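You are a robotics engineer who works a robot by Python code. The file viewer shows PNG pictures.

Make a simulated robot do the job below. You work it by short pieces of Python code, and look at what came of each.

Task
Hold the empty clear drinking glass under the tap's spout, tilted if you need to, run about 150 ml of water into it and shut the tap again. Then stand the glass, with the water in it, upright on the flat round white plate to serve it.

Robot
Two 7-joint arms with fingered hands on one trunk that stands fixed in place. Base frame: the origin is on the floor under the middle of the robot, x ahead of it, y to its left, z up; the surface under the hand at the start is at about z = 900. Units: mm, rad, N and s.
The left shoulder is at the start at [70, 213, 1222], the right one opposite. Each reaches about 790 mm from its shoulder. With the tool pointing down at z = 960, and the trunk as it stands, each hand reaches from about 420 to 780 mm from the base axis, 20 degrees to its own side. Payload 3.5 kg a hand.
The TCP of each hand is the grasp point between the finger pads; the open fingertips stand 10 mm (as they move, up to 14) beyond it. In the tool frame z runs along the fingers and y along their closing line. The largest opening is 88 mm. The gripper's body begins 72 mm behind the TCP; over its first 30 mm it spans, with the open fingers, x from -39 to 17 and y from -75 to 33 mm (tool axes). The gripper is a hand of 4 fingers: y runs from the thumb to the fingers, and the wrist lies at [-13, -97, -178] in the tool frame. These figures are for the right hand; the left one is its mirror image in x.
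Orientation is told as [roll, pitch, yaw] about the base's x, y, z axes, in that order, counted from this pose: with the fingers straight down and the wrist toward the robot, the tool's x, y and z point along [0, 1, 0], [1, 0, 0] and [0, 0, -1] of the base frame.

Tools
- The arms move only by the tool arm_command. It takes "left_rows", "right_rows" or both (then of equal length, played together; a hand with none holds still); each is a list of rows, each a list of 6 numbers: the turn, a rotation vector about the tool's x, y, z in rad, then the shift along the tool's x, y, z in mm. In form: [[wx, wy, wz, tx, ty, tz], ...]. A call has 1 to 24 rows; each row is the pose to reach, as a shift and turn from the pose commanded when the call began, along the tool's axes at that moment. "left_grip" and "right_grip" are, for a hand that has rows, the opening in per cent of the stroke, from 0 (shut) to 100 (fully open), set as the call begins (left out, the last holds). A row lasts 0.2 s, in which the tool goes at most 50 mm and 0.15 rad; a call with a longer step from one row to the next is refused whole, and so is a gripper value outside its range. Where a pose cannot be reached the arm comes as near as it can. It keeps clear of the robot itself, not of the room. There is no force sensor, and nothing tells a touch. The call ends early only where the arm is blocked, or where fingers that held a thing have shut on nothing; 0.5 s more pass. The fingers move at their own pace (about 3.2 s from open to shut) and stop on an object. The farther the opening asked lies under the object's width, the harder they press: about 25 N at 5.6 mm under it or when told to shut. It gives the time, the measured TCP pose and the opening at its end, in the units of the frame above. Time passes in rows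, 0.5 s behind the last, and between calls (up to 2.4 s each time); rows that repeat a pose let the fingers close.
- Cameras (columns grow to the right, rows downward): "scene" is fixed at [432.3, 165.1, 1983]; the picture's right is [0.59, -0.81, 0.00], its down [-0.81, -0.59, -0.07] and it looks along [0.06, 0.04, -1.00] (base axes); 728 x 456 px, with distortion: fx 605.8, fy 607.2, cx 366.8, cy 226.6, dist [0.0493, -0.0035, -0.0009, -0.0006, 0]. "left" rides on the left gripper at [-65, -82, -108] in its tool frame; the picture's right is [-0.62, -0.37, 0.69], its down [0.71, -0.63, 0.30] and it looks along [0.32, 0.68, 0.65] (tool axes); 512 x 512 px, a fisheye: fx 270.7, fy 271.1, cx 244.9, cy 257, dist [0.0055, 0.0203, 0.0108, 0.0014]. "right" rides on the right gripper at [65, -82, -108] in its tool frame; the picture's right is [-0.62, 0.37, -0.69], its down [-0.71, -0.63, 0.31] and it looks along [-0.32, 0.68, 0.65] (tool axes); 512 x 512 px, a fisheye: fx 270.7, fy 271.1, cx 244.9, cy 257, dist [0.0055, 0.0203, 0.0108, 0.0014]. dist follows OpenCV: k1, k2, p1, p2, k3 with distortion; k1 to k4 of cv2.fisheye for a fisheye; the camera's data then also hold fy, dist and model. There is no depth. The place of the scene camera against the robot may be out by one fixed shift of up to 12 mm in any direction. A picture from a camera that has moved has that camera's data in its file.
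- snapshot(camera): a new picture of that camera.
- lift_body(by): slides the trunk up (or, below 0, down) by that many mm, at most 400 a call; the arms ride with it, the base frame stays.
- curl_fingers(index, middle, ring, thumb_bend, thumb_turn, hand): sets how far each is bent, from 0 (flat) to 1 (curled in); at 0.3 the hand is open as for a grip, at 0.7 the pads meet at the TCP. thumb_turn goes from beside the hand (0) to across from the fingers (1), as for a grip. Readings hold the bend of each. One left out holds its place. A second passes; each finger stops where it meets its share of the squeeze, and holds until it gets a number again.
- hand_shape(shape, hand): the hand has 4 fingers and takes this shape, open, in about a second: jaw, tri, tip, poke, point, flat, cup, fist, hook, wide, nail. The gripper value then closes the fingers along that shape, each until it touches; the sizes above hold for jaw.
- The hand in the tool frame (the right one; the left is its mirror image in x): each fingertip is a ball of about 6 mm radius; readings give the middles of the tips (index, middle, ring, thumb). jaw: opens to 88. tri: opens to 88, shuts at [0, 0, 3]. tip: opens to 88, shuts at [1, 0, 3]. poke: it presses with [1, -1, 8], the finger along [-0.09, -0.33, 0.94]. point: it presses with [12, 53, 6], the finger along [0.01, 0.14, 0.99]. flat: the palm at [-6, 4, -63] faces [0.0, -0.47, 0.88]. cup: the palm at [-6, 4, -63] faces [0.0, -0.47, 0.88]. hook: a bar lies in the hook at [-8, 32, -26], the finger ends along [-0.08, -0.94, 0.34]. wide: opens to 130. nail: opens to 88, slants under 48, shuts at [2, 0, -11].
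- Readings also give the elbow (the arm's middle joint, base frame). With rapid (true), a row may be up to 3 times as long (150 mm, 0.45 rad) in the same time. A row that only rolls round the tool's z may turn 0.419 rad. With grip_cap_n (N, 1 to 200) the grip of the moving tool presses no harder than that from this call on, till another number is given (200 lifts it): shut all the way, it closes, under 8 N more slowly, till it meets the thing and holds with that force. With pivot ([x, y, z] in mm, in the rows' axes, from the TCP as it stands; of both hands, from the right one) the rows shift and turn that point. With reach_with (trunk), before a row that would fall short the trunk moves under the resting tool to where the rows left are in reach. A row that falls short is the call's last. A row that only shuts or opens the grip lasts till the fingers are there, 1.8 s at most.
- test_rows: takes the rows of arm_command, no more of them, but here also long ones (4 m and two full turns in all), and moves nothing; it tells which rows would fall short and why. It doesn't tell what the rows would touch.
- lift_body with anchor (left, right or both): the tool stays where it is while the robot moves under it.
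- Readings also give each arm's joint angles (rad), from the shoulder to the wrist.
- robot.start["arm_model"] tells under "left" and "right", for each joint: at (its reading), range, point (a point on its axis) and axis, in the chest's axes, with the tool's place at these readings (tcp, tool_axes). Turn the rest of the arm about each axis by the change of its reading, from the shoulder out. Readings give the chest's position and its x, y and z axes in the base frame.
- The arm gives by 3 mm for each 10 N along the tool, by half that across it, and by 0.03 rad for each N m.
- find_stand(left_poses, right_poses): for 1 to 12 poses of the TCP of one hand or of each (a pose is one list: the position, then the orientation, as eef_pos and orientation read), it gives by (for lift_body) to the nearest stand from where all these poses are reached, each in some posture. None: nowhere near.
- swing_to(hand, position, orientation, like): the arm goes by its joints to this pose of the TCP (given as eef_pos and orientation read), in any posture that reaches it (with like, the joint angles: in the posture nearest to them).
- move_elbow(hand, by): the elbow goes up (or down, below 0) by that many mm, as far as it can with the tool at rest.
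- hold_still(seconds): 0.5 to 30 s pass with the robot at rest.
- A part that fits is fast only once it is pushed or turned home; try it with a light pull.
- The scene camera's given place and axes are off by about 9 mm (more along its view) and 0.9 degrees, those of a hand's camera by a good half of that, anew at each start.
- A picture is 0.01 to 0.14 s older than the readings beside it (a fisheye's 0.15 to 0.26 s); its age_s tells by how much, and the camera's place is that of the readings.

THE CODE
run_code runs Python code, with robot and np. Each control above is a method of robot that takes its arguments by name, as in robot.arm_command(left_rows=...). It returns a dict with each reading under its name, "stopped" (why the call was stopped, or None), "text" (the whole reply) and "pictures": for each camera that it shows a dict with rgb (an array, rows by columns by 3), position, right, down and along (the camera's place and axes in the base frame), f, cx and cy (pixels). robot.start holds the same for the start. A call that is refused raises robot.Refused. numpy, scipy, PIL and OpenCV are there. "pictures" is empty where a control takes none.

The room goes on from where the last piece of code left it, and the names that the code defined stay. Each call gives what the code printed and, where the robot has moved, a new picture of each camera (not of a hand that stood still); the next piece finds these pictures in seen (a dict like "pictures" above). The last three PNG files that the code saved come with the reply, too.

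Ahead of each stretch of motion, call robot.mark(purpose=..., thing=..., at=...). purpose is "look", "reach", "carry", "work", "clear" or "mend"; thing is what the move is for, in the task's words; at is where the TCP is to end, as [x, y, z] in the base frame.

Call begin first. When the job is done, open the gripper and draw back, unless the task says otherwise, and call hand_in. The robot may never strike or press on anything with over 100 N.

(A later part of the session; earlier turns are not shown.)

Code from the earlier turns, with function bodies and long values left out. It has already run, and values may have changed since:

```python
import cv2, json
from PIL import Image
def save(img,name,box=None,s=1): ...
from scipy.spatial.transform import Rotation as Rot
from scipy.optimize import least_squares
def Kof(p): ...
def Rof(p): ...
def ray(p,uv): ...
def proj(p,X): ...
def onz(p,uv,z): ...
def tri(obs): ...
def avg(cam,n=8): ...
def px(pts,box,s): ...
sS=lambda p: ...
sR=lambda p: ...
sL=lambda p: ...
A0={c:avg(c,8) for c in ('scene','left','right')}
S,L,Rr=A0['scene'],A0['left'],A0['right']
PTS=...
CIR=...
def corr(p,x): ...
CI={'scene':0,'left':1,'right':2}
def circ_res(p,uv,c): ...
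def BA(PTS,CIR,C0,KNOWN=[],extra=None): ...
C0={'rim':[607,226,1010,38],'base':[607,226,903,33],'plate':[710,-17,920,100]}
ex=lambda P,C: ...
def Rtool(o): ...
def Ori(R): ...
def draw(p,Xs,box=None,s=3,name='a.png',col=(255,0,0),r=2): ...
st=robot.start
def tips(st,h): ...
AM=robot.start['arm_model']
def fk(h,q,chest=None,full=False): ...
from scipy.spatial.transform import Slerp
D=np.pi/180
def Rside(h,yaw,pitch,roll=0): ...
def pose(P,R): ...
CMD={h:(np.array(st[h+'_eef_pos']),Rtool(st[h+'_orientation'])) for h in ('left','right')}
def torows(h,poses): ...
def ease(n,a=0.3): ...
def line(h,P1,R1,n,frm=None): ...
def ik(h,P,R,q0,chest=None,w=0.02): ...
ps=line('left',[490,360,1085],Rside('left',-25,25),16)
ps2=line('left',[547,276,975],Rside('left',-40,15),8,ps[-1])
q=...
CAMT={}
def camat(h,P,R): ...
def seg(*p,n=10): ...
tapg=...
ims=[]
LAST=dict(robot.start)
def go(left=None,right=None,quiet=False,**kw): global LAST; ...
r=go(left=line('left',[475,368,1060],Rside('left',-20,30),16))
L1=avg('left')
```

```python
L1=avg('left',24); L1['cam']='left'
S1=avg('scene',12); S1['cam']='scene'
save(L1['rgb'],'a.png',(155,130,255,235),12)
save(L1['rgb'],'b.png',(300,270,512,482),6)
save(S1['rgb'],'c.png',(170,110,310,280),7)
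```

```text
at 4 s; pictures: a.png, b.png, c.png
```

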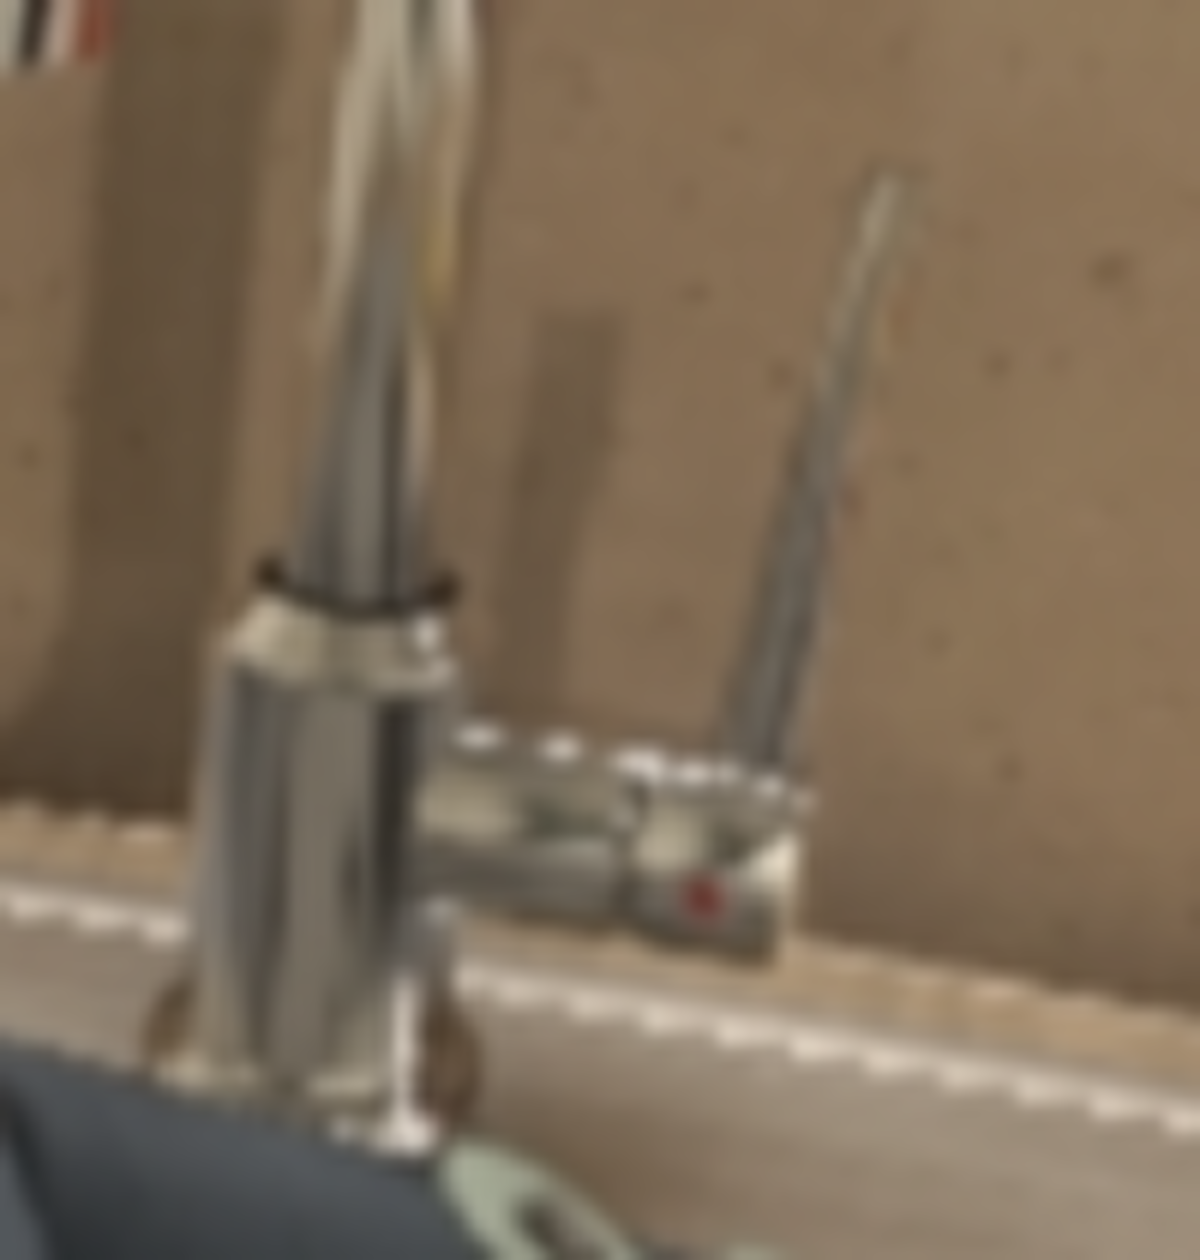

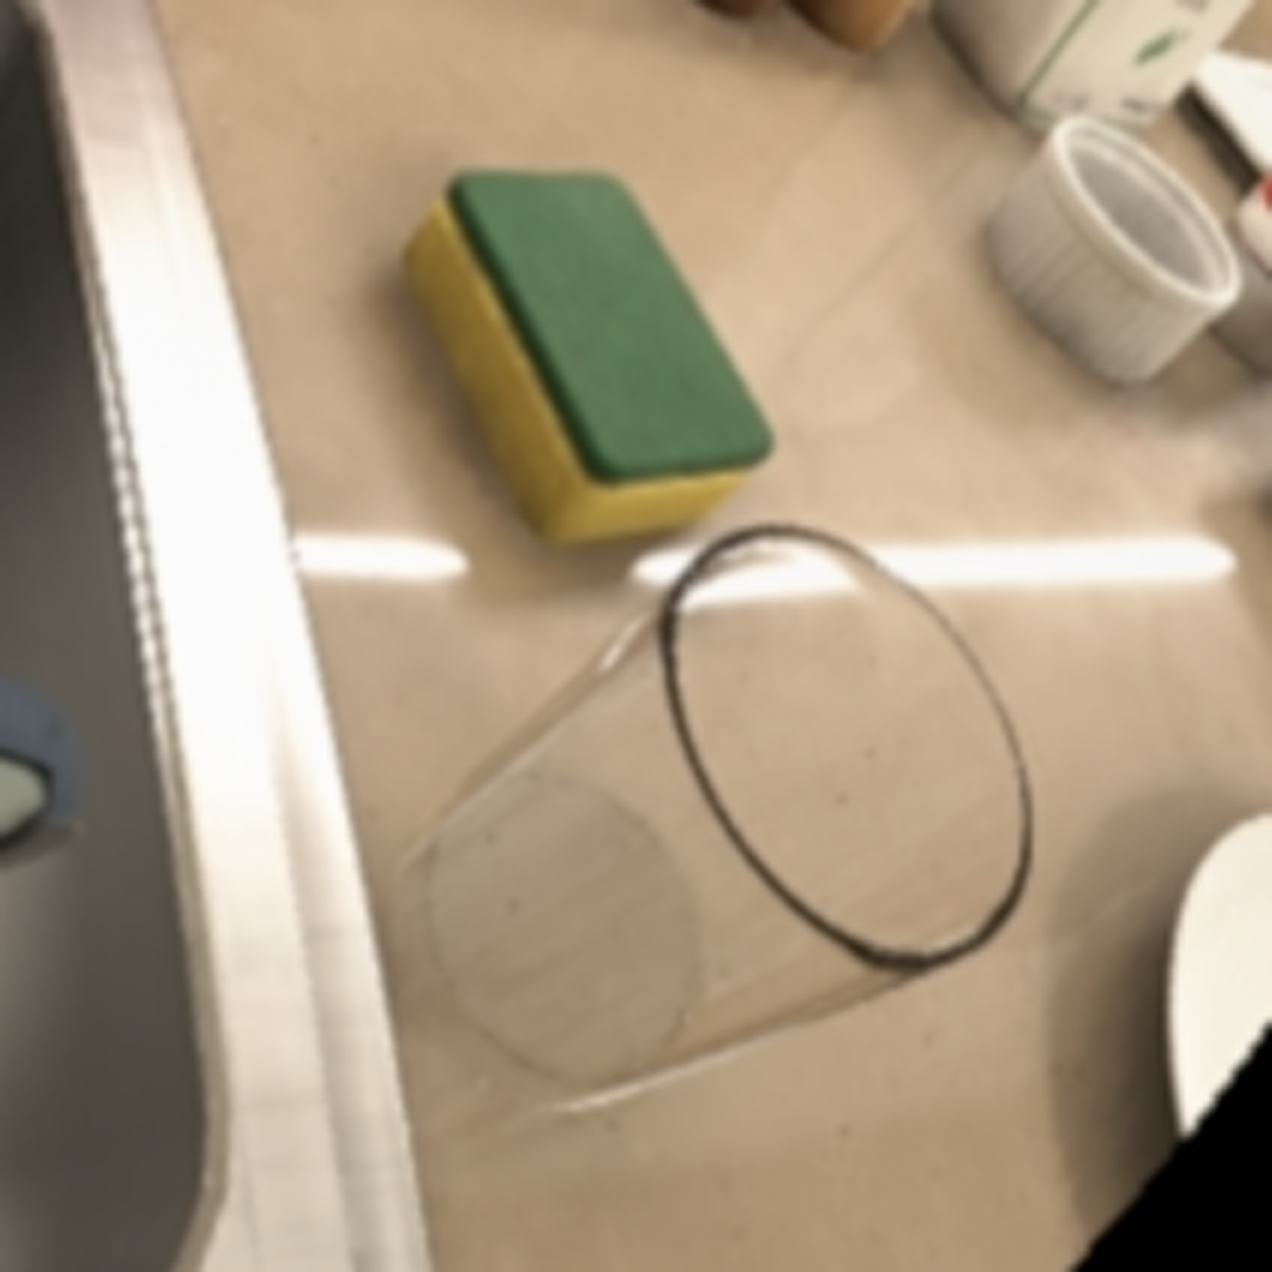

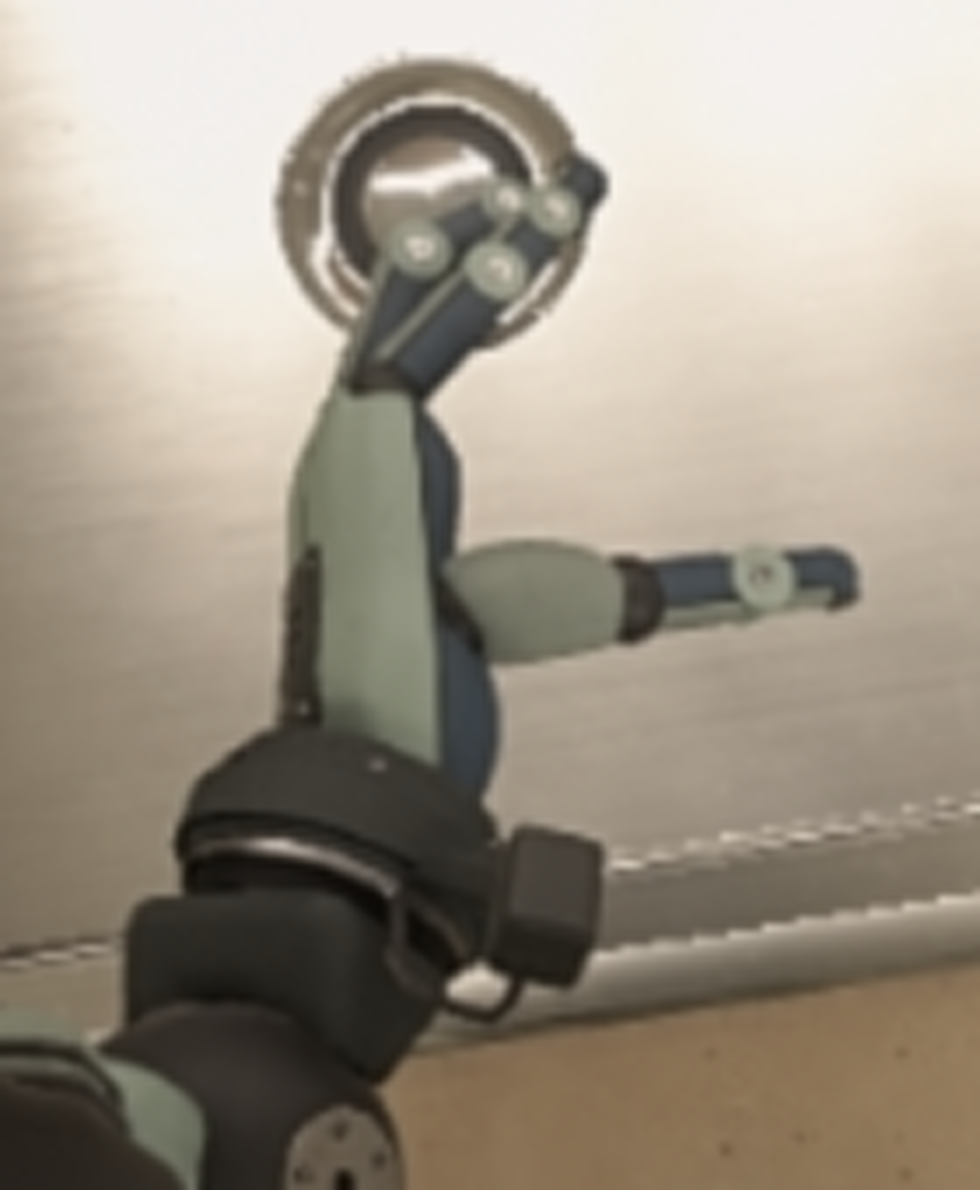

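```python
s1=lambda p:px(p,(300,270),6); s2=lambda p:px(p,(155,130),12); s3=lambda p:px(p,(80,0),5)
PTS['spTL'].append((L1,s1((456,178)))); PTS['spTR'].append((L1,s1((615,177)))); PTS['spBR'].append((L1,s1((768,450)))); PTS['spBL'].append((L1,s1((603,468))))
PTS['spout']=[(L1,s3((348,668))),(S,px((806,490),(60,0),7))]
PTS['cap']=[(L1,s3((38,985))),(L,px((272,1005),(130,200),5))]
CIR['rim'].append((L1,s1([(775,529),(668,630),(720,815),(820,925),(915,962),(1000,915),(1028,820),(975,665),(880,565)])))
CIR['base'].append((L1,s1([(545,774),(428,900),(470,1020),(600,1085),(697,950),(645,822)])))
CC,PP,CIRC=BA(PTS,CIR,C0,extra=ex)
cc=lambda p:corr(p,CC[CI[p['cam']]])
Sc,Lc,Rc,L1c=cc(S),cc(L),cc(Rr),cc(L1)
E=onz(Sc,[(30,346),(200,319),(600,250),(727,232)],900); d=np.linalg.svd(E-E.mean(0))[2][0]; d*=np.sign(d[1])
V=d; U=np.array([V[1],-V[0],0]); print('U',U,np.degrees(np.arctan2(U[1],U[0])))
CF=np.array([U,V,[0,0,1]])
uvz=lambda X:np.array(X)@CF.T
xyz=lambda X:np.array(X,float)@CF
print('edge',uvz(E)); print('drain',uvz(PP['drain']),'spout',uvz(PP['spout']),'cap',uvz(PP['cap']))
print('base',uvz(onz(L1c,s2((310,1055)),906)))
def onu(p,uv,u):
    d=ray(p,uv); o=p['position']; return o+d*((u-o@U)/(d@U))[...,None]
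print('wall',uvz(onz(L1c,s3([(0,925),(300,965),(800,1050),(1100,1115)]),900)))
print('sink inner',uvz(onz(Sc,[(120,43),(280,21),(333,60),(354,190),(300,227),(110,256),(74,90),(86,220)],902)))
for u0 in (935,945):
    print(u0); print(uvz(onu(L1c,s2([(310,1055),(355,585),(897,170),(760,770),(625,845),(790,875),(455,655),(220,635),(700,765),(690,950),(870,170),(925,178),(340,100),(490,110)]),u0)))
```

```text
spTL [752.2 332.9 932.2] [[0.5, 0.1], [-0.5, -0.0], [-0.4, 0.5], [0.4, -0.0]]
spTR [799.9 298.  933.1] [[-0.0, -0.2], [-0.3, -0.0], [0.1, 0.2], [0.4, 0.1]]
spBR [746.4 226.  930.8] [[0.1, 0.1], [-0.1, 0.1], [0.1, 0.2], [0.1, -0.2]]
spBL [698.9 261.3 930.3] [[-0.1, -0.1], [0.1, -0.1], [-0.3, 0.2], [0.2, 0.4]]
drain [485.6 526.5 744.2] [[0.4, 0.2], [-0.3, 0.3]]
sinkc [498.8 170.7 901.4] [[0.2, -1.2], [-0.3, -0.1], [1.0, -0.1]]
spout [ 499.5  546.  1107.7] [[0.2, 0.0], [-0.3, 0.1]]
cap [486.8 787.6 935.9] [[0.5, -0.9], [1.1, 0.5]]
rim [608.7 214.1 993.4  39.1] [0.34, 0.43, 0.56, 0.42]
base [608.6 214.  911.5  33.5] [0.34, 0.65, 0.52]
plate [710.4 -29.8 919.2 100.7] [0.39, 0.21, 0.5]
[[-2.865  4.58   5.431 -0.005  0.015 -0.005]
 [ 0.585 -2.093  4.47   0.002  0.011  0.   ]
 [-0.645  5.407 -1.976 -0.004 -0.002 -0.001]]
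U [0.7   0.714 0.   ] 45.582361203646414
edge [[ 375.105  386.511  900.   ]
 [ 372.066   96.687  900.   ]
 [ 376.824 -619.602  900.   ]
 [ 372.299 -845.074  900.   ]]
drain [715.892  21.651 744.243] spout [ 739.61    25.393 1107.719] cap [903.304 203.537 935.909]
base [928.053  24.125 906.   ]
wall [[1010.29   292.627  900.   ]
 [1011.773  137.642  900.   ]
 [1012.165  -85.886  900.   ]
 [1008.875 -220.426  900.   ]]
sink inner [[ 877.496  163.331  902.   ]
 [ 875.226 -122.957  902.   ]
 [ 790.546 -205.845  902.   ]
 [ 552.673 -205.351  902.   ]
 [ 502.905 -100.198  902.   ]
 [ 505.871  233.548  902.   ]
 [ 805.697  254.186  902.   ]
 [ 574.759  265.511  902.   ]]
935
[[ 935.      25.469  901.7  ]
 [ 935.      25.171  982.688]
 [ 935.     -42.121 1057.857]
 [ 935.     -38.091  964.28 ]
 [ 935.     -19.869  947.988]
 [ 935.     -45.169  947.954]
 [ 935.       9.167  974.182]
 [ 935.      44.86   971.28 ]
 [ 935.     -29.186  963.333]
 [ 935.     -32.047  932.194]
 [ 935.     -38.527 1057.159]
 [ 935.     -46.049 1057.468]
 [ 935.      35.042 1054.857]
 [ 935.      14.087 1056.592]]
945
[[ 945.      27.403  895.511]
 [ 945.      27.098  978.351]
 [ 945.     -41.733 1055.238]
 [ 945.     -37.61   959.521]
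 [ 945.     -18.972  942.857]
 [ 945.     -44.85   942.822]
 [ 945.      10.729  969.65 ]
 [ 945.      47.237  966.682]
 [ 945.     -28.502  958.553]
 [ 945.     -31.428  926.702]
 [ 945.     -38.056 1054.524]
 [ 945.     -45.75  1054.841]
 [ 945.      37.195 1052.17 ]
 [ 945.      15.761 1053.944]]
at 4 s; pictures: none, as the robot has not moved
```

```python
P1m,R1m=np.array(LAST['left_eef_pos']),Rtool(LAST['left_orientation'])
S1c=cc(S1); s4=lambda p:px(p,(170,110),7)
def ontool(p,uv,x,P,R):
    d=ray(p,uv)@R; o=R.T@(p['position']-P); return o+d*((x-o[0])/d[...,0])[...,None]
print('index',ontool(S1c,s4([(385,385),(495,268),(553,210),(585,183)]),-12,P1m,R1m))
print('middle',ontool(S1c,s4([(417,247),(508,200)]),3,P1m,R1m))
print('thumb',ontool(S1c,s4([(460,600),(640,598),(762,575),(835,578)]),-4,P1m,R1m))
# orthophoto in tool plane
def ortho(p,f,xs,ys):
    X,Y=np.meshgrid(xs,ys); uv=proj(p,f(X.ravel(),Y.ravel())).reshape(X.shape+(2,)).astype(np.float32)
    return cv2.remap(p['rgb'],uv[...,0],uv[...,1],cv2.INTER_CUBIC)
ys=np.arange(110,-160,-0.25); zs=np.arange(60,-230,-0.25)
im=ortho(S1c,lambda y,z:P1m+np.c_[0*y-8,y,z]@R1m.T,ys,zs)
for y in range(-150,111,25): cv2.line(im,(int((110-y)*4),0),(int((110-y)*4),im.shape[0]),(255,0,0) if y==0 else (0,160,255),1)
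for z in range(-225,61,25): cv2.line(im,(0,int((60-z)*4)),(im.shape[1],int((60-z)*4)),(255,0,0) if z==0 else (0,160,255),1)
cv2.circle(im,(440,240),150,(255,0,255),1)
Image.fromarray(im).save('a.png')
# same features by stereo with the hand camera
sh=lambda p:px(p,(130,200),5)
for n,a,b in (('iPIP',(495,268),(362,167)),('iDIP',(553,210),(467,205)),('tIP',(762,575),(770,900)),('mPIP',(417,247),None)):
    if b: X,e=tri([(S1c,s4(a)),(L1c,sh(b))]); print(n,R1m.T@(X-P1m),e)
```

```text
index [[-12.     22.779 -66.444]
 [-12.     35.675 -30.625]
 [-12.     41.973 -11.551]
 [-12.     44.51   -1.503]]
middle [[  3.     51.434 -35.673]
 [  3.     52.797 -11.363]]
thumb [[ -4.    -22.374 -75.315]
 [ -4.    -39.118 -40.979]
 [ -4.    -46.752 -14.   ]
 [ -4.    -54.672   0.306]]
iPIP [-15.166  34.598 -31.941] [0.3, 0.3]
iDIP [-13.345  41.488 -12.14 ] [0.1, 0.1]
tIP [ -9.833 -47.906 -17.06 ] [0.0, 0.0]
at 4 s; pictures: a.png
```

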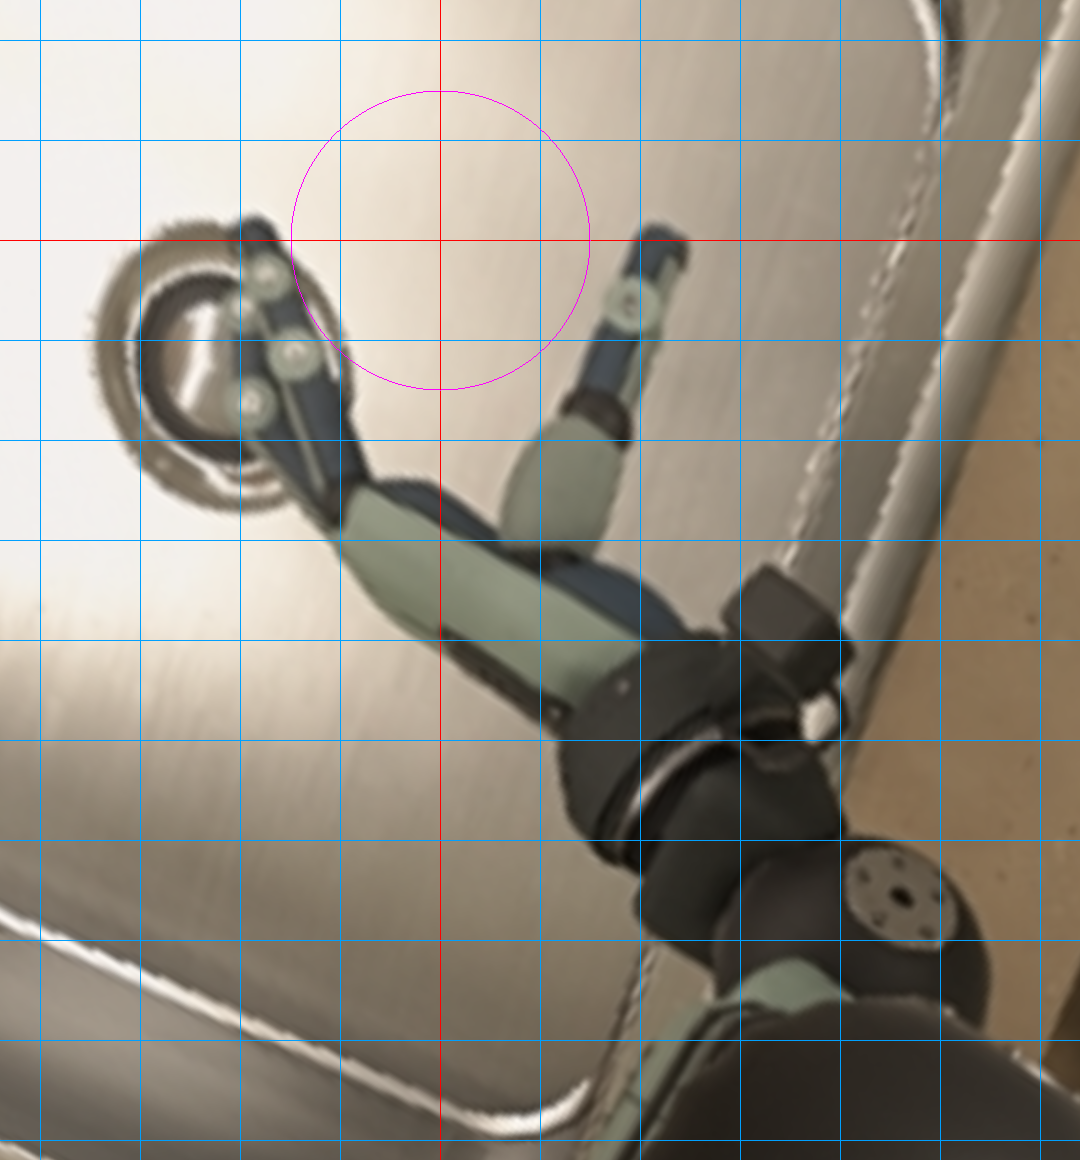

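```python
def Rg(yaw,tilt=8):
    R=Rside('left',yaw,0); c=np.array([0,0.91,0.42]); c/=np.linalg.norm(c)
    R2=R@Rot.from_rotvec(c*tilt*D).as_matrix()
    return R2
print('up in tool',Rg(0).T@[0,0,1])
GC=np.array([0,5,-16.]); IT=np.array([-30,85,-18.])
def at(pt,X,R): return (np.array(X,float)-R@pt,R)
way=[at(GC,[548,282,974],Rg(-30)),at(GC,[609,214,972],Rg(-30)),at(GC,[600,230,1030],Rg(-28)),at(GC,xyz([735,25,1030]),Rg(5)),at(GC,xyz([665,10,1030]),Rg(5)),at(GC,xyz([665,-90,1020]),Rg(5)),at(IT,xyz([937,-25,1045]),Rg(5)),
at(GC,xyz([665,-90,1020]),Rg(5)),at(GC,xyz([665,10,1030]),Rg(5)),at(GC,xyz([735,25,1030]),Rg(5)),at(GC,xyz([665,-90,1020]),Rg(5)),at(IT,xyz([937,-55,1045]),Rg(5)),at(GC,[660,300,1030],Rg(-25)),at(GC,[710,-30,980],Rg(-55))]
def simq(way,q,chest,frm):
    for P,R in way:
        for Pi,Ri in line('left',P,R,8,frm): q,e,er=ik('left',Pi,Ri,q,chest)
        frm=(P,R); pts=fk('left',q,chest,True)[2]
        print('tcp uvz',uvz(P).round(),'q',q.round(2),'e',round(e,1),'elbow',uvz(pts[3]).round(),'wrist',uvz(pts[5]).round())
    return q
for dz in (-80,):
    simq(way,np.array(LAST['left_joint angles']),np.array([3.3,0.6,1221.6+dz]),(CMD['left'][0]+[0,0,dz],CMD['left'][1]))
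print(robot.find_stand(left_poses=[pose(*w) for w in way[:7]+way[-3:]])['text'])
```

```text
up in tool [-0.99   0.058 -0.126]
tcp uvz [ 584. -211.  972.] q [ 1.67  0.89  0.44  2.06 -1.47  0.99 -0.69] e 0.0 elbow [ 496.  114. 1135.] wrist [442. -62. 978.]
tcp uvz [ 578. -302.  970.] q [ 1.62  0.7   0.65  1.85 -1.13  1.16 -0.43] e 0.0 elbow [ 493.   52. 1130.] wrist [ 436. -153.  976.]
tcp uvz [ 584. -284. 1028.] q [ 1.75  0.85  0.75  2.02 -0.94  1.21 -0.43] e 0.0 elbow [ 496.   94. 1158.] wrist [ 437. -140. 1034.]
tcp uvz [ 744.   11. 1028.] q [ 1.97  1.59  0.63  2.   -0.77  1.07 -0.47] e 0.0 elbow [ 425.  291. 1125.] wrist [ 541.   54. 1034.]
tcp uvz [ 674.   -4. 1028.] q [ 0.01  1.3   2.57  2.22 -1.47  1.05 -1.36] e 1.5 elbow [ 418.  276. 1047.] wrist [ 473.   41. 1034.]
tcp uvz [ 674. -104. 1018.] q [ 0.34  0.7   2.57  2.04 -1.47  0.89 -1.9 ] e 1.5 elbow [399. 151. 928.] wrist [ 473.  -59. 1022.]
tcp uvz [ 893.  -97. 1008.] q [ 0.75  0.81  2.56  1.09 -0.41  0.63 -0.86] e 0.0 elbow [ 460.  123. 1002.] wrist [ 691.  -54. 1014.]
tcp uvz [ 674. -104. 1018.] q [ 0.34  0.7   2.57  2.04 -1.47  0.89 -1.9 ] e 1.5 elbow [399. 151. 928.] wrist [ 473.  -59. 1022.]
tcp uvz [ 674.   -4. 1028.] q [ 0.01  1.3   2.57  2.22 -1.47  1.05 -1.36] e 1.5 elbow [ 418.  276. 1047.] wrist [ 473.   41. 1034.]
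tcp uvz [ 744.   11. 1028.] q [ 0.    1.6   2.57  2.   -0.78  1.08 -0.42] e 0.0 elbow [ 428.  288. 1136.] wrist [ 541.   54. 1034.]
tcp uvz [ 674. -104. 1018.] q [ 0.34  0.7   2.57  2.04 -1.47  0.89 -1.9 ] e 1.5 elbow [399. 151. 928.] wrist [ 473.  -59. 1022.]
tcp uvz [ 893. -127. 1008.] q [ 0.82  0.71  2.56  1.   -0.45  0.61 -0.94] e 0.0 elbow [ 460.   91. 1000.] wrist [ 691.  -84. 1014.]
tcp uvz [ 677. -278. 1028.] q [ 0.59  0.76  2.5   1.77 -0.38  0.8  -0.97] e 0.0 elbow [438. 129. 967.] wrist [ 522. -142. 1034.]
tcp uvz [ 468. -543.  978.] q [ 0.85  0.13  2.2   1.21 -0.27  0.45 -1.04] e 0.0 elbow [373. -59. 959.] wrist [ 401. -350.  984.]
by: -100.0
at 4 s; pictures: scene
```

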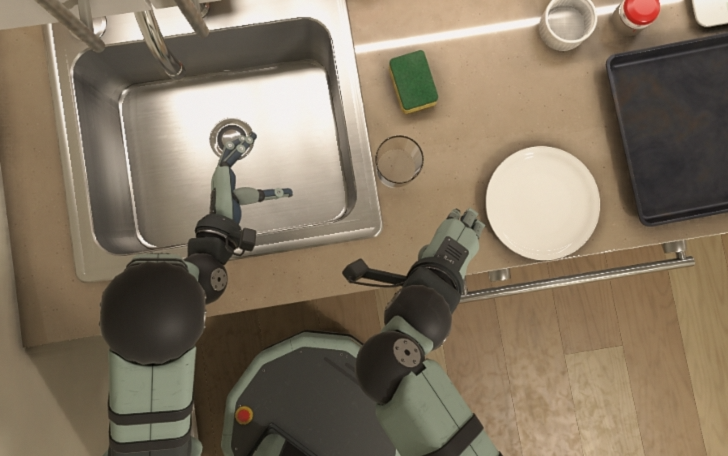

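```python
def swivel(q,chest,h='left'):
    p=fk(h,q,chest,True)[2]; s,e,w=p[1],p[3],p[5]; a=(w-s)/np.linalg.norm(w-s)
    up=np.array([0,0,1.])-a*a[2]; up/=np.linalg.norm(up); lf=np.cross(up,a)
    return np.degrees(np.arctan2((e-s)@lf,(e-s)@up))
def iks(P,R,psi,q0,chest):
    def f(q):
        p,r=fk('left',q,chest); return np.r_[(p+[3,3,-2]-P)/100,Rot.from_matrix(r@R.T).as_rotvec()*2,((swivel(q,chest)-psi+180)%360-180)*D,0.001*(q-q0)]
    s=least_squares(f,q0); return s.x,np.linalg.norm(s.fun[:7])
lo,hi=np.array(AM['left']['range']).T
qn=np.array(LAST['left_joint angles']); ch=np.array([3.3,0.6,1221.6-80])
print('now',swivel(qn,None),'start',swivel(np.array(st['left_joint angles']),None))
def scan(P,R,ch,psis=(0,20,40,60,80,100,120)):
    q=qn.copy(); print('tcp',uvz(P).round(),'yaw',round(np.degrees(np.arctan2(R[1,2],R[0,2]))))
    for psi in psis:
        q,e=iks(P,R,psi,q,ch); print('   ',psi,q.round(2),'OK' if np.all((q>lo)&(q<hi)) and e<0.01 else '--',uvz(fk('left',q,ch,True)[2][3]).round())
for i in (0,1,3,4,5,6,13): scan(*way[i],ch)
```

```text
now -7.129895129655384 start -20.770169728085868
tcp [ 584. -211.  972.] yaw -30
    0 [ 1.67  0.19 -0.24  1.89 -2.63  1.37 -0.98] -- [ 447.  -66. 1143.]
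    20 [ 1.79  0.41 -0.11  1.98 -2.03  1.24 -0.59] -- [ 474.  -10. 1171.]
    40 [ 1.79  0.67  0.13  2.03 -1.7   1.1  -0.6 ] -- [ 493.   56. 1164.]
    60 [ 1.64  0.92  0.49  2.06 -1.44  0.97 -0.7 ] OK [ 496.  121. 1130.]
    80 [ 1.23  1.11  1.09  2.09 -1.19  0.86 -0.83] OK [ 479.  174. 1078.]
    100 [ 0.56  1.11  1.94  2.11 -0.93  0.77 -0.98] OK [ 445.  208. 1015.]
    120 [ 0.14  0.9   2.54  2.12 -0.67  0.69 -1.13] OK [394. 216. 951.]
tcp [ 578. -302.  970.] yaw -30
    0 [2.   0.   0.24 1.87 1.   1.29 2.22] OK [ 392. -106. 1238.]
    20 [2.05 0.27 0.25 1.93 0.14 1.38 1.24] OK [ 438.  -42. 1249.]
    40 [ 1.88  0.48  0.28  1.88 -0.93  1.31  0.1 ] OK [ 475.    3. 1196.]
    60 [ 1.66  0.67  0.59  1.85 -1.13  1.19 -0.37] OK [ 492.   45. 1140.]
    80 [ 1.36  0.81  1.03  1.86 -1.1   1.05 -0.68] OK [ 490.   83. 1081.]
    100 [ 0.97  0.84  1.57  1.87 -1.    0.92 -0.92] OK [ 469.  111. 1018.]
    120 [ 0.6   0.74  2.08  1.89 -0.84  0.8  -1.15] OK [430. 123. 956.]
tcp [ 744.   11. 1028.] yaw 5
    0 [ 2.38  0.51 -0.36  2.02  0.44  1.24  1.78] OK [ 444.   66. 1307.]
    20 [ 2.54  0.76 -0.39  2.03 -0.09  1.26  1.04] OK [ 447.  147. 1298.]
    40 [ 2.64  1.03 -0.39  2.01 -0.55  1.22  0.36] OK [ 449.  214. 1253.]
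    60 [ 2.74  1.31 -0.33  2.   -0.74  1.15 -0.13] OK [ 441.  263. 1192.]
    80 [ 2.31  1.6   0.3   2.   -0.77  1.07 -0.49] OK [ 424.  292. 1121.]
    100 [ 2.81  1.88  0.02  2.   -0.72  0.98 -0.78] OK [ 399.  296. 1047.]
    120 [ 2.93  2.17  0.13  2.01 -0.61  0.91 -1.05] OK [371. 275. 976.]
tcp [ 674.   -4. 1028.] yaw 5
    0 [ 2.22  0.45 -0.66  2.23 -1.42  1.55  0.32] OK [ 457.   42. 1279.]
    20 [ 2.53  0.69 -0.46  2.28 -0.48  1.49  0.75] OK [ 444.  133. 1306.]
    40 [ 2.64  1.03 -0.06  2.27  0.71  1.5   1.35] OK [ 450.  206. 1260.]
    60 [2.11 1.33 0.77 2.22 1.54 1.57 1.71] -- [ 463.  233. 1170.]
    80 [0.82 1.33 2.27 2.19 1.95 1.67 1.76] -- [ 457.  238. 1092.]
    100 [0.4  1.12 2.89 2.16 2.22 1.75 1.7 ] -- [ 442.  226. 1027.]
    120 [0.32 0.89 3.18 2.14 2.43 1.83 1.59] -- [424. 198. 975.]
tcp [ 674. -104. 1018.] yaw 5
    0 [ 1.95  0.21 -0.42  1.96 -2.06  1.96 -0.29] -- [ 446.  -47. 1222.]
    20 [ 2.03  0.46 -0.2   2.01 -1.74  1.81 -0.29] -- [ 470.   16. 1233.]
    40 [ 2.13  0.75  0.03  2.08 -1.16  1.68 -0.1 ] OK [ 483.   97. 1231.]
    60 [ 2.12  1.09  0.47  2.13 -0.08  1.61  0.44] OK [ 480.  178. 1197.]
    80 [1.32 1.2  1.66 2.09 1.05 1.66 1.01] OK [ 480.  191. 1111.]
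    100 [0.78 1.   2.45 2.01 1.69 1.8  1.25] -- [ 467.  165. 1032.]
    120 [0.59 0.76 2.84 1.96 2.03 1.94 1.26] -- [443. 133. 976.]
tcp [ 893.  -97. 1008.] yaw 5
    0 [ 1.91  0.48 -0.05  1.1   0.36  0.72  1.6 ] OK [ 477.   12. 1202.]
    20 [1.92 0.66 0.22 1.11 0.27 0.8  1.23] OK [ 488.   55. 1196.]
    40 [1.85 0.83 0.52 1.12 0.12 0.85 0.83] OK [ 495.   95. 1176.]
    60 [ 1.67  0.97  0.91  1.12 -0.04  0.86  0.42] OK [ 495.  126. 1142.]
    80 [ 1.36  1.03  1.42  1.11 -0.2   0.83  0.02] OK [ 490.  143. 1100.]
    100 [ 1.03  0.99  1.96  1.1  -0.32  0.76 -0.37] OK [ 480.  144. 1056.]
    120 [ 0.81  0.87  2.41  1.09 -0.4   0.67 -0.72] OK [ 466.  131. 1016.]
tcp [ 468. -543.  978.] yaw -55
    0 [ 1.89 -0.33  0.13  1.22  0.07  0.86  1.49] OK [ 319. -167. 1201.]
    20 [ 1.84 -0.15  0.36  1.22 -0.07  0.86  1.08] OK [ 363. -144. 1193.]
    40 [ 1.74  0.02  0.61  1.21 -0.21  0.82  0.68] OK [ 400. -120. 1168.]
    60 [ 1.59  0.15  0.88  1.21 -0.3   0.76  0.3 ] OK [ 423.  -97. 1130.]
    80 [ 1.41  0.23  1.19  1.2  -0.36  0.68 -0.06] OK [ 432.  -78. 1086.]
    100 [ 1.22  0.26  1.52  1.2  -0.36  0.6  -0.4 ] OK [ 426.  -64. 1039.]
    120 [ 1.02  0.22  1.87  1.2  -0.33  0.52 -0.73] OK [405. -57. 994.]
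at 4 s; pictures: none, as the robot has not moved
```

```python
way=[at(GC,[548,282,974],Rg(-30)),at(GC,[609,214,972],Rg(-30)),at(GC,[600,230,1020],Rg(-28)),at(GC,xyz([650,-130,1030]),Rg(-15)),at(GC,xyz([665,10,1030]),Rg(-5)),at(GC,xyz([735,25,1030]),Rg(0)),at(GC,xyz([665,-85,1020]),Rg(-10)),at(IT,xyz([937,-25,1045]),Rg(5)),at(GC,[710,-30,980],Rg(-55))]
ch=np.array([3.3,0.6,1221.6-200])
for w in way: scan(*w,ch,(-20,0,20,40))
Pa,Ra=np.array([530,298,1010.]),Rside('left',-27,22)
scan(Pa,Ra,None,(0,20));scan(Pa,Ra,ch,(0,20))
Rp=Rot.from_euler('z',-15*D).as_matrix()@CMD['right'][1]
pr=line('right',[470,-230,1190],Rp,12); pl=line('left',Pa,Ra,12)
print(robot.test_rows(left_rows=torows('left',pl),right_rows=torows('right',pr))['text'])
q=np.array(LAST['right_joint angles'])
for P,R in pr: q,e,er=ik('right',P,R,q)
print(q,fk('right',q,full=True)[2][[3,5]],uvz(P))
```

```text
tcp [ 584. -211.  972.] yaw -30
    -20 [ 2.46 -0.2  -0.5   2.29 -0.61  1.25  1.31] OK [ 312.  -79. 1232.]
    0 [ 2.51  0.1  -0.37  2.29 -0.76  1.21  0.84] OK [ 365.  -11. 1243.]
    20 [ 2.55  0.41 -0.22  2.29 -0.76  1.17  0.5 ] OK [ 410.   61. 1228.]
    40 [ 2.54  0.72 -0.03  2.29 -0.69  1.13  0.21] OK [ 445.  129. 1187.]
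tcp [ 578. -302.  970.] yaw -30
    -20 [ 2.43 -0.3  -0.04  2.07  0.53  1.02  2.19] OK [ 284. -109. 1217.]
    0 [ 2.45 -0.    0.15  2.07  0.55  1.08  1.86] OK [ 344.  -56. 1230.]
    20 [2.42 0.29 0.34 2.07 0.51 1.13 1.48] OK [ 401.    2. 1217.]
    40 [2.33 0.57 0.52 2.08 0.36 1.18 1.03] OK [ 448.   57. 1179.]
tcp [ 584. -284. 1018.] yaw -28
    -20 [ 2.6  -0.29 -0.1   2.13  0.33  0.93  2.04] OK [ 261.  -81. 1250.]
    0 [2.62 0.01 0.11 2.12 0.46 0.97 1.78] OK [ 321.  -24. 1263.]
    20 [2.58 0.31 0.33 2.12 0.57 1.02 1.52] OK [ 381.   31. 1247.]
    40 [2.47 0.6  0.57 2.11 0.64 1.07 1.22] OK [ 433.   80. 1204.]
tcp [ 653. -146. 1028.] yaw -15
    -20 [ 2.63 -0.15 -0.46  2.24  0.04  1.01  1.82] OK [ 293.  -44. 1265.]
    0 [ 2.75  0.14 -0.26  2.24  0.18  1.01  1.58] OK [ 332.   34. 1280.]
    20 [ 2.82  0.45 -0.09  2.23  0.31  1.03  1.33] OK [ 371.  110. 1264.]
    40 [2.84 0.76 0.08 2.23 0.43 1.06 1.07] OK [ 408.  175. 1219.]
tcp [ 671.   -5. 1028.] yaw -5
    -20 [ 2.58  0.02 -1.01  2.34 -0.82  1.07  1.15] OK [ 340.   -1. 1263.]
    0 [ 2.82  0.24 -0.83  2.34 -0.6   1.04  0.98] OK [ 339.   85. 1283.]
    20 [ 3.05  0.49 -0.7   2.35 -0.37  1.02  0.81] -- [ 342.  173. 1271.]
    40 [ 3.28  0.75 -0.63  2.35 -0.13  1.01  0.65] -- [ 349.  252. 1227.]
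tcp [ 743.   10. 1028.] yaw 0
    -20 [ 2.54  0.09 -0.86  2.09 -0.27  0.97  1.6 ] OK [ 360.    3. 1252.]
    0 [ 2.75  0.31 -0.7   2.09 -0.18  0.94  1.32] OK [ 365.   85. 1268.]
    20 [ 2.94  0.56 -0.57  2.09 -0.07  0.93  1.05] OK [ 372.  167. 1253.]
    40 [ 3.14  0.83 -0.5   2.09  0.04  0.93  0.78] -- [ 379.  238. 1212.]
tcp [ 670. -101. 1018.] yaw -10
    -20 [ 2.6  -0.1  -0.54  2.26  0.04  1.05  1.83] OK [ 312.  -36. 1261.]
    0 [ 2.74  0.19 -0.36  2.26  0.15  1.06  1.56] OK [ 342.   45. 1276.]
    20 [ 2.85  0.49 -0.21  2.26  0.26  1.07  1.29] OK [ 374.  126. 1261.]
    40 [ 2.93  0.8  -0.08  2.25  0.35  1.09  1.01] OK [ 402.  196. 1216.]
tcp [ 893.  -97. 1008.] yaw 5
    -20 [ 2.14  0.23 -0.47  1.22  0.29  0.48  1.89] OK [ 435.  -26. 1154.]
    0 [ 2.22  0.41 -0.19  1.21  0.35  0.55  1.56] OK [ 450.   21. 1162.]
    20 [2.25 0.61 0.09 1.21 0.37 0.64 1.23] OK [ 464.   67. 1153.]
    40 [2.22 0.8  0.39 1.21 0.34 0.72 0.88] OK [ 477.  109. 1128.]
tcp [ 468. -543.  978.] yaw -55
    -20 [ 2.23 -0.51 -0.04  1.37  0.07  0.68  1.83] -- [ 255. -160. 1157.]
    0 [ 2.21 -0.29  0.23  1.37  0.07  0.7   1.48] OK [ 306. -138. 1167.]
    20 [ 2.13 -0.08  0.48  1.37  0.06  0.71  1.13] OK [ 357. -114. 1157.]
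    40 [2.01 0.1  0.75 1.37 0.04 0.72 0.77] OK [ 401.  -92. 1128.]
tcp [ 584. -170. 1010.] yaw -27
    0 [ 2.09  0.22 -0.37  2.19 -0.93  1.3   0.58] OK [ 436.  -37. 1340.]
    20 [ 2.06  0.51 -0.21  2.18 -1.13  1.23  0.08] OK [ 473.   33. 1317.]
tcp [ 584. -170. 1010.] yaw -27
    0 [ 2.92  0.06 -0.31  2.37 -0.13  0.72  1.23] OK [ 283.   51. 1303.]
    20 [ 2.99  0.38 -0.09  2.37  0.21  0.72  1.14] -- [ 330.  127. 1287.]
every row is in reach
left fingertips at the last pose, as now bent (base frame): [[554.0, 339.0, 1016.0], [551.0, 342.0, 1002.0], [544.0, 345.0, 990.0], [507.0, 252.0, 1011.0]]
right fingertips at the last pose, as now bent (base frame): [[517.0, -240.0, 1188.0], [515.0, -254.0, 1187.0], [511.0, -267.0, 1190.0], [420.0, -219.0, 1189.0]]
[ 2.545  0.759  1.155  2.046  1.455 -0.095 -0.126] [[ 210.29  -398.168 1407.368]
 [ 370.786 -219.938 1370.152]] [ 164.666 -496.674 1190.   ]
at 4 s; pictures: scene
```

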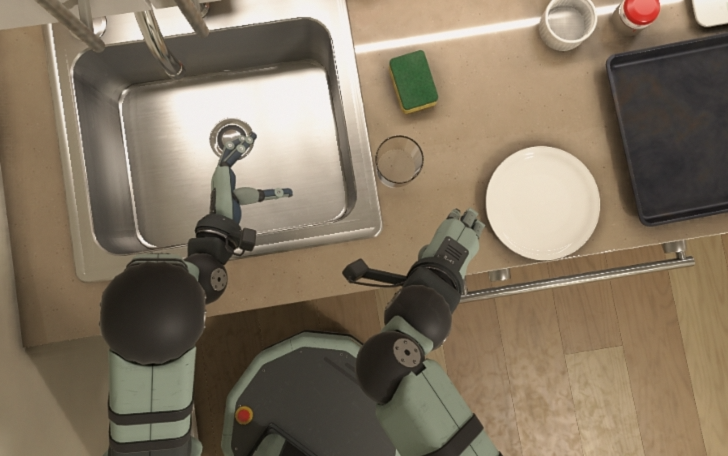

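```python
pr=line('right',[480,-225,1175],CMD['right'][1],12); pl=line('left',Pa,Ra,12)
robot.mark(purpose='reach',thing='empty clear drinking glass',at=[530,298,1010])
r=go(left=pl,right=pr)
L2=avg('left',12); L2['cam']='left'; ST2=r
r=robot.lift_body(by=-190,anchor='left'); LAST=r; print(r['text'])
save(L2['rgb'],'a.png',(0,0,250,250),5)
```

```text
left t 7.8 pos [528.3, 297.1, 1012.3] err [-1.7 -0.9  2.3] [ 0.003 -0.001  0.003] gap 87.7 q [2.086, 0.164, -0.398, 2.204, -0.902, 1.323, 0.665] elbow [337.3, 272.7, 1339.2] chest [3.5, -0.1, 1223.3]
right t 7.8 pos [479.6, -226.2, 1173.1] err [-0.4 -1.2 -1.9] [0. 0. 0.] gap 87.6 q [2.576, 0.84, 1.038, 2.065, 1.232, -0.087, -0.396] elbow [196.9, -415.0, 1396.4] chest [3.5, -0.1, 1223.3]
clock: 11.1
left_eef_pos: [528.4, 297.9, 1012.3]
left_orientation: [-1.186, -0.003, 1.103]
left_finger_gap: 87.7
left_shape: jaw
left_bend: [0.3, 0.3, 0.3, 0.3, 0.97]
left_fingertips: [[-5.1, 48.7, 2.0], [8.2, 49.8, 2.6], [22.7, 49.8, -0.1], [-0.3, -50.5, 1.4]]
left_joint angles: [2.941, 0.251, -0.187, 2.379, 0.052, 0.759, 1.166]
left_elbow: [155.8, 294.9, 1303.5]
right_eef_pos: [479.0, -227.0, 984.8]
right_orientation: [-0.002, 0.003, 0.001]
right_finger_gap: 87.6
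right_shape: jaw
right_bend: [0.3, 0.3, 0.3, 0.3, 0.97]
right_fingertips: [[4.9, 49.5, 2.5], [-8.2, 49.6, 2.5], [-23.6, 50.1, -0.3], [-0.4, -49.6, 1.4]]
right_joint angles: [2.569, 0.841, 1.049, 2.063, 1.239, -0.086, -0.398]
right_elbow: [201.1, -413.9, 1207.1]
trunk travel left (down, up): [-595.0, 245.0]
chest position: [2.1, -0.2, 1033.0]
chest axes: [[1.0, 0.0, -0.0023], [0.0, 1.0, 0.0002], [0.0023, -0.0002, 1.0]]
at 11 s; pictures: scene, right, left, a.png
```

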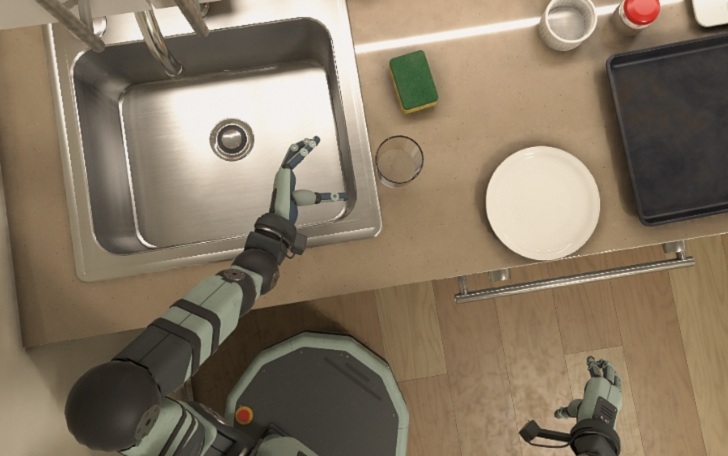

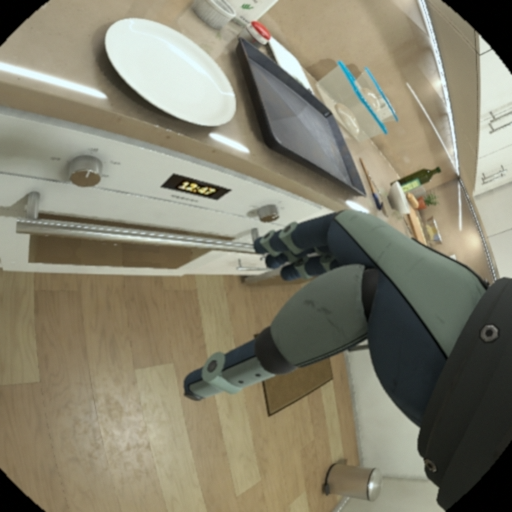

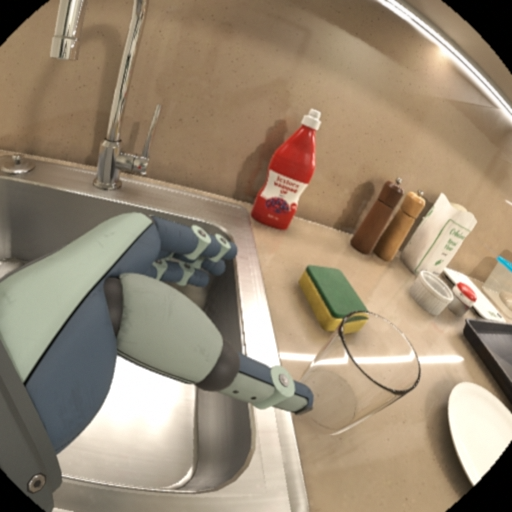

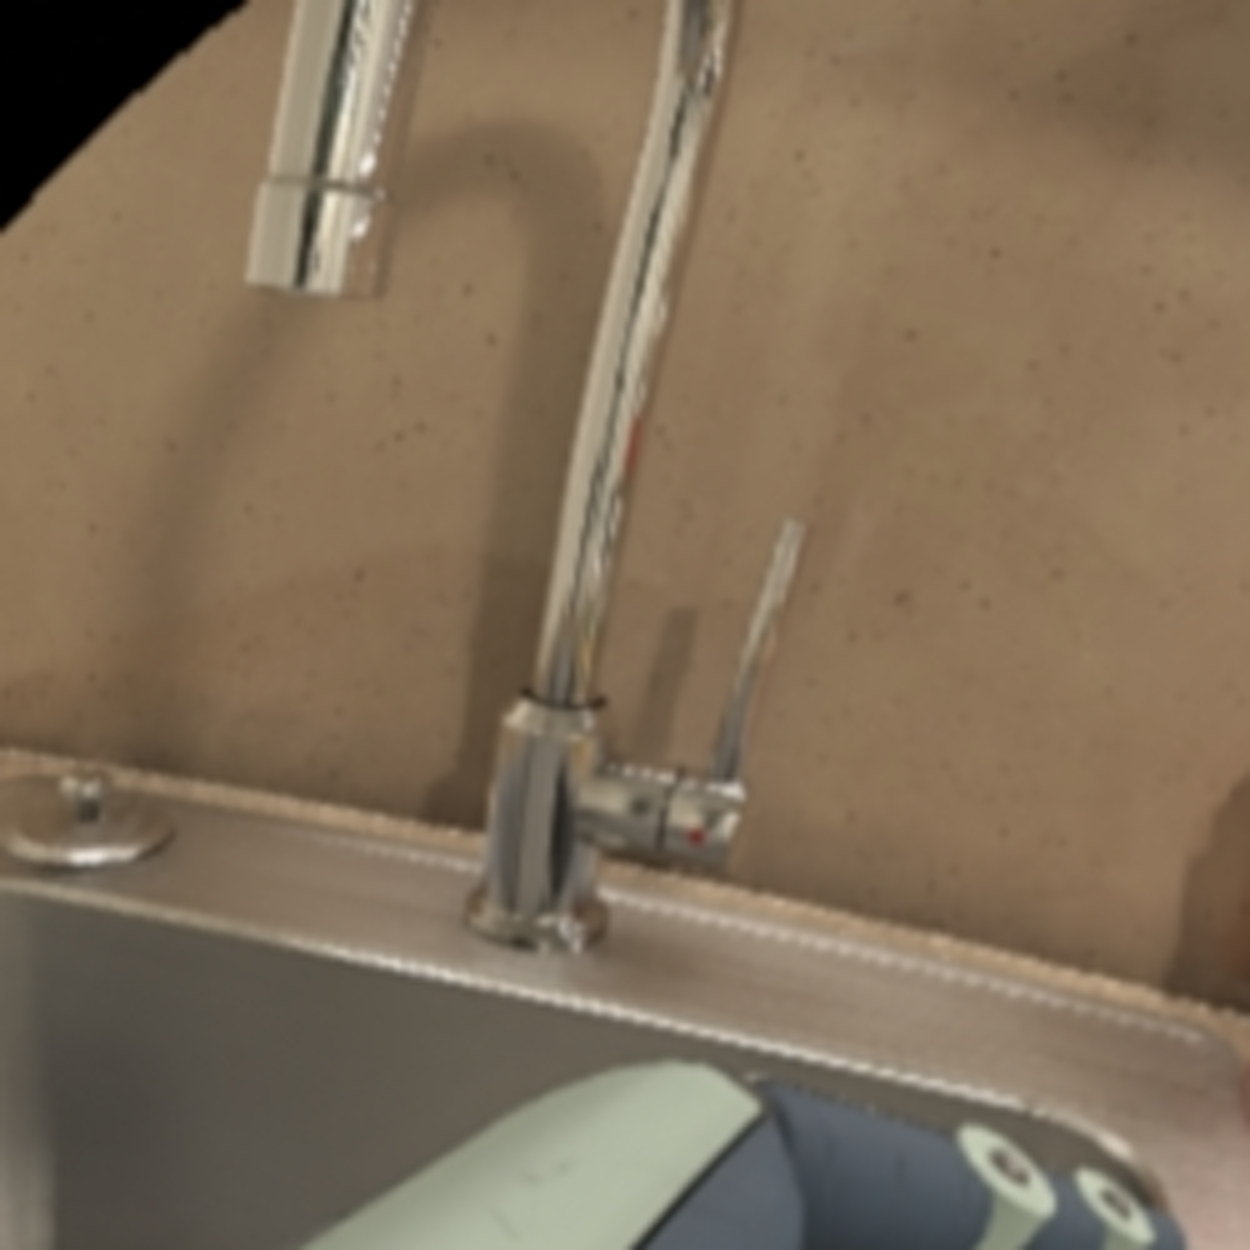

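```python
def sync(h): CMD[h]=(np.array(LAST[h+'_eef_pos']),Rtool(LAST[h+'_orientation']))
def curl(**kw):
    global LAST
    r=robot.curl_fingers(hand='left',**kw); LAST=r
    print('t',r['clock'],r['left_eef_pos'],'bend',r['left_bend'],'tips',r['left_fingertips'],'gap',r['left_finger_gap'],r['stopped']); return r
robot.mark(purpose='reach',thing='empty clear drinking glass',at=[620,202,970])
r=curl(index=0.06,middle=0.2,ring=0.2,thumb_bend=0.22)
sync('left'); sync('right')
def shot(c,n=8):
    p=avg(c,n); p['cam']=c; p['st']=LAST; return p
L3=shot('left',12); S3=shot('scene'); R3=shot('right')
def handortho(Sx,name='a.png',x=-8,circ=None):
    s=Sx['st']; P,R=np.array(s['left_eef_pos']),Rtool(s['left_orientation'])
    ys=np.arange(125,-150,-0.25); zs=np.arange(100,-200,-0.25)
    im=ortho(cc(Sx),lambda y,z:P+np.c_[0*y+x,y,z]@R.T,ys,zs)
    for y in range(-150,126,25): cv2.line(im,(int((125-y)*4),0),(int((125-y)*4),im.shape[0]),(255,0,0) if y==0 else (0,160,255),1)
    for z in range(-200,101,25): cv2.line(im,(0,int((100-z)*4)),(im.shape[1],int((100-z)*4)),(255,0,0) if z==0 else (0,160,255),1)
    for t in s['left_fingertips']: cv2.circle(im,(int((125-t[1])*4),int((100-t[2])*4)),24,(255,255,0),1)
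    if circ: cv2.circle(im,(int((125-circ[0])*4),int((100-circ[1])*4)),int(circ[2]*4),(255,0,255),1)
    Image.fromarray(im).save(name)
handortho(S3,circ=(5,-16,38.5))
save(L3['rgb'],'b.png',(260,240,472,452),6)
save(L3['rgb'],'c.png',(0,0,280,320),4)
```

```text
t 13.0 [529.0, 297.4, 1012.5] bend [0.09, 0.2, 0.2, 0.2, 0.98] tips [[-7.8, 71.8, -10.7], [8.8, 64.3, 0.0], [24.0, 62.5, -4.6], [0.1, -55.9, -0.7]] gap 114.1 None
at 13 s; pictures: scene, left, a.png, b.png, c.png
```

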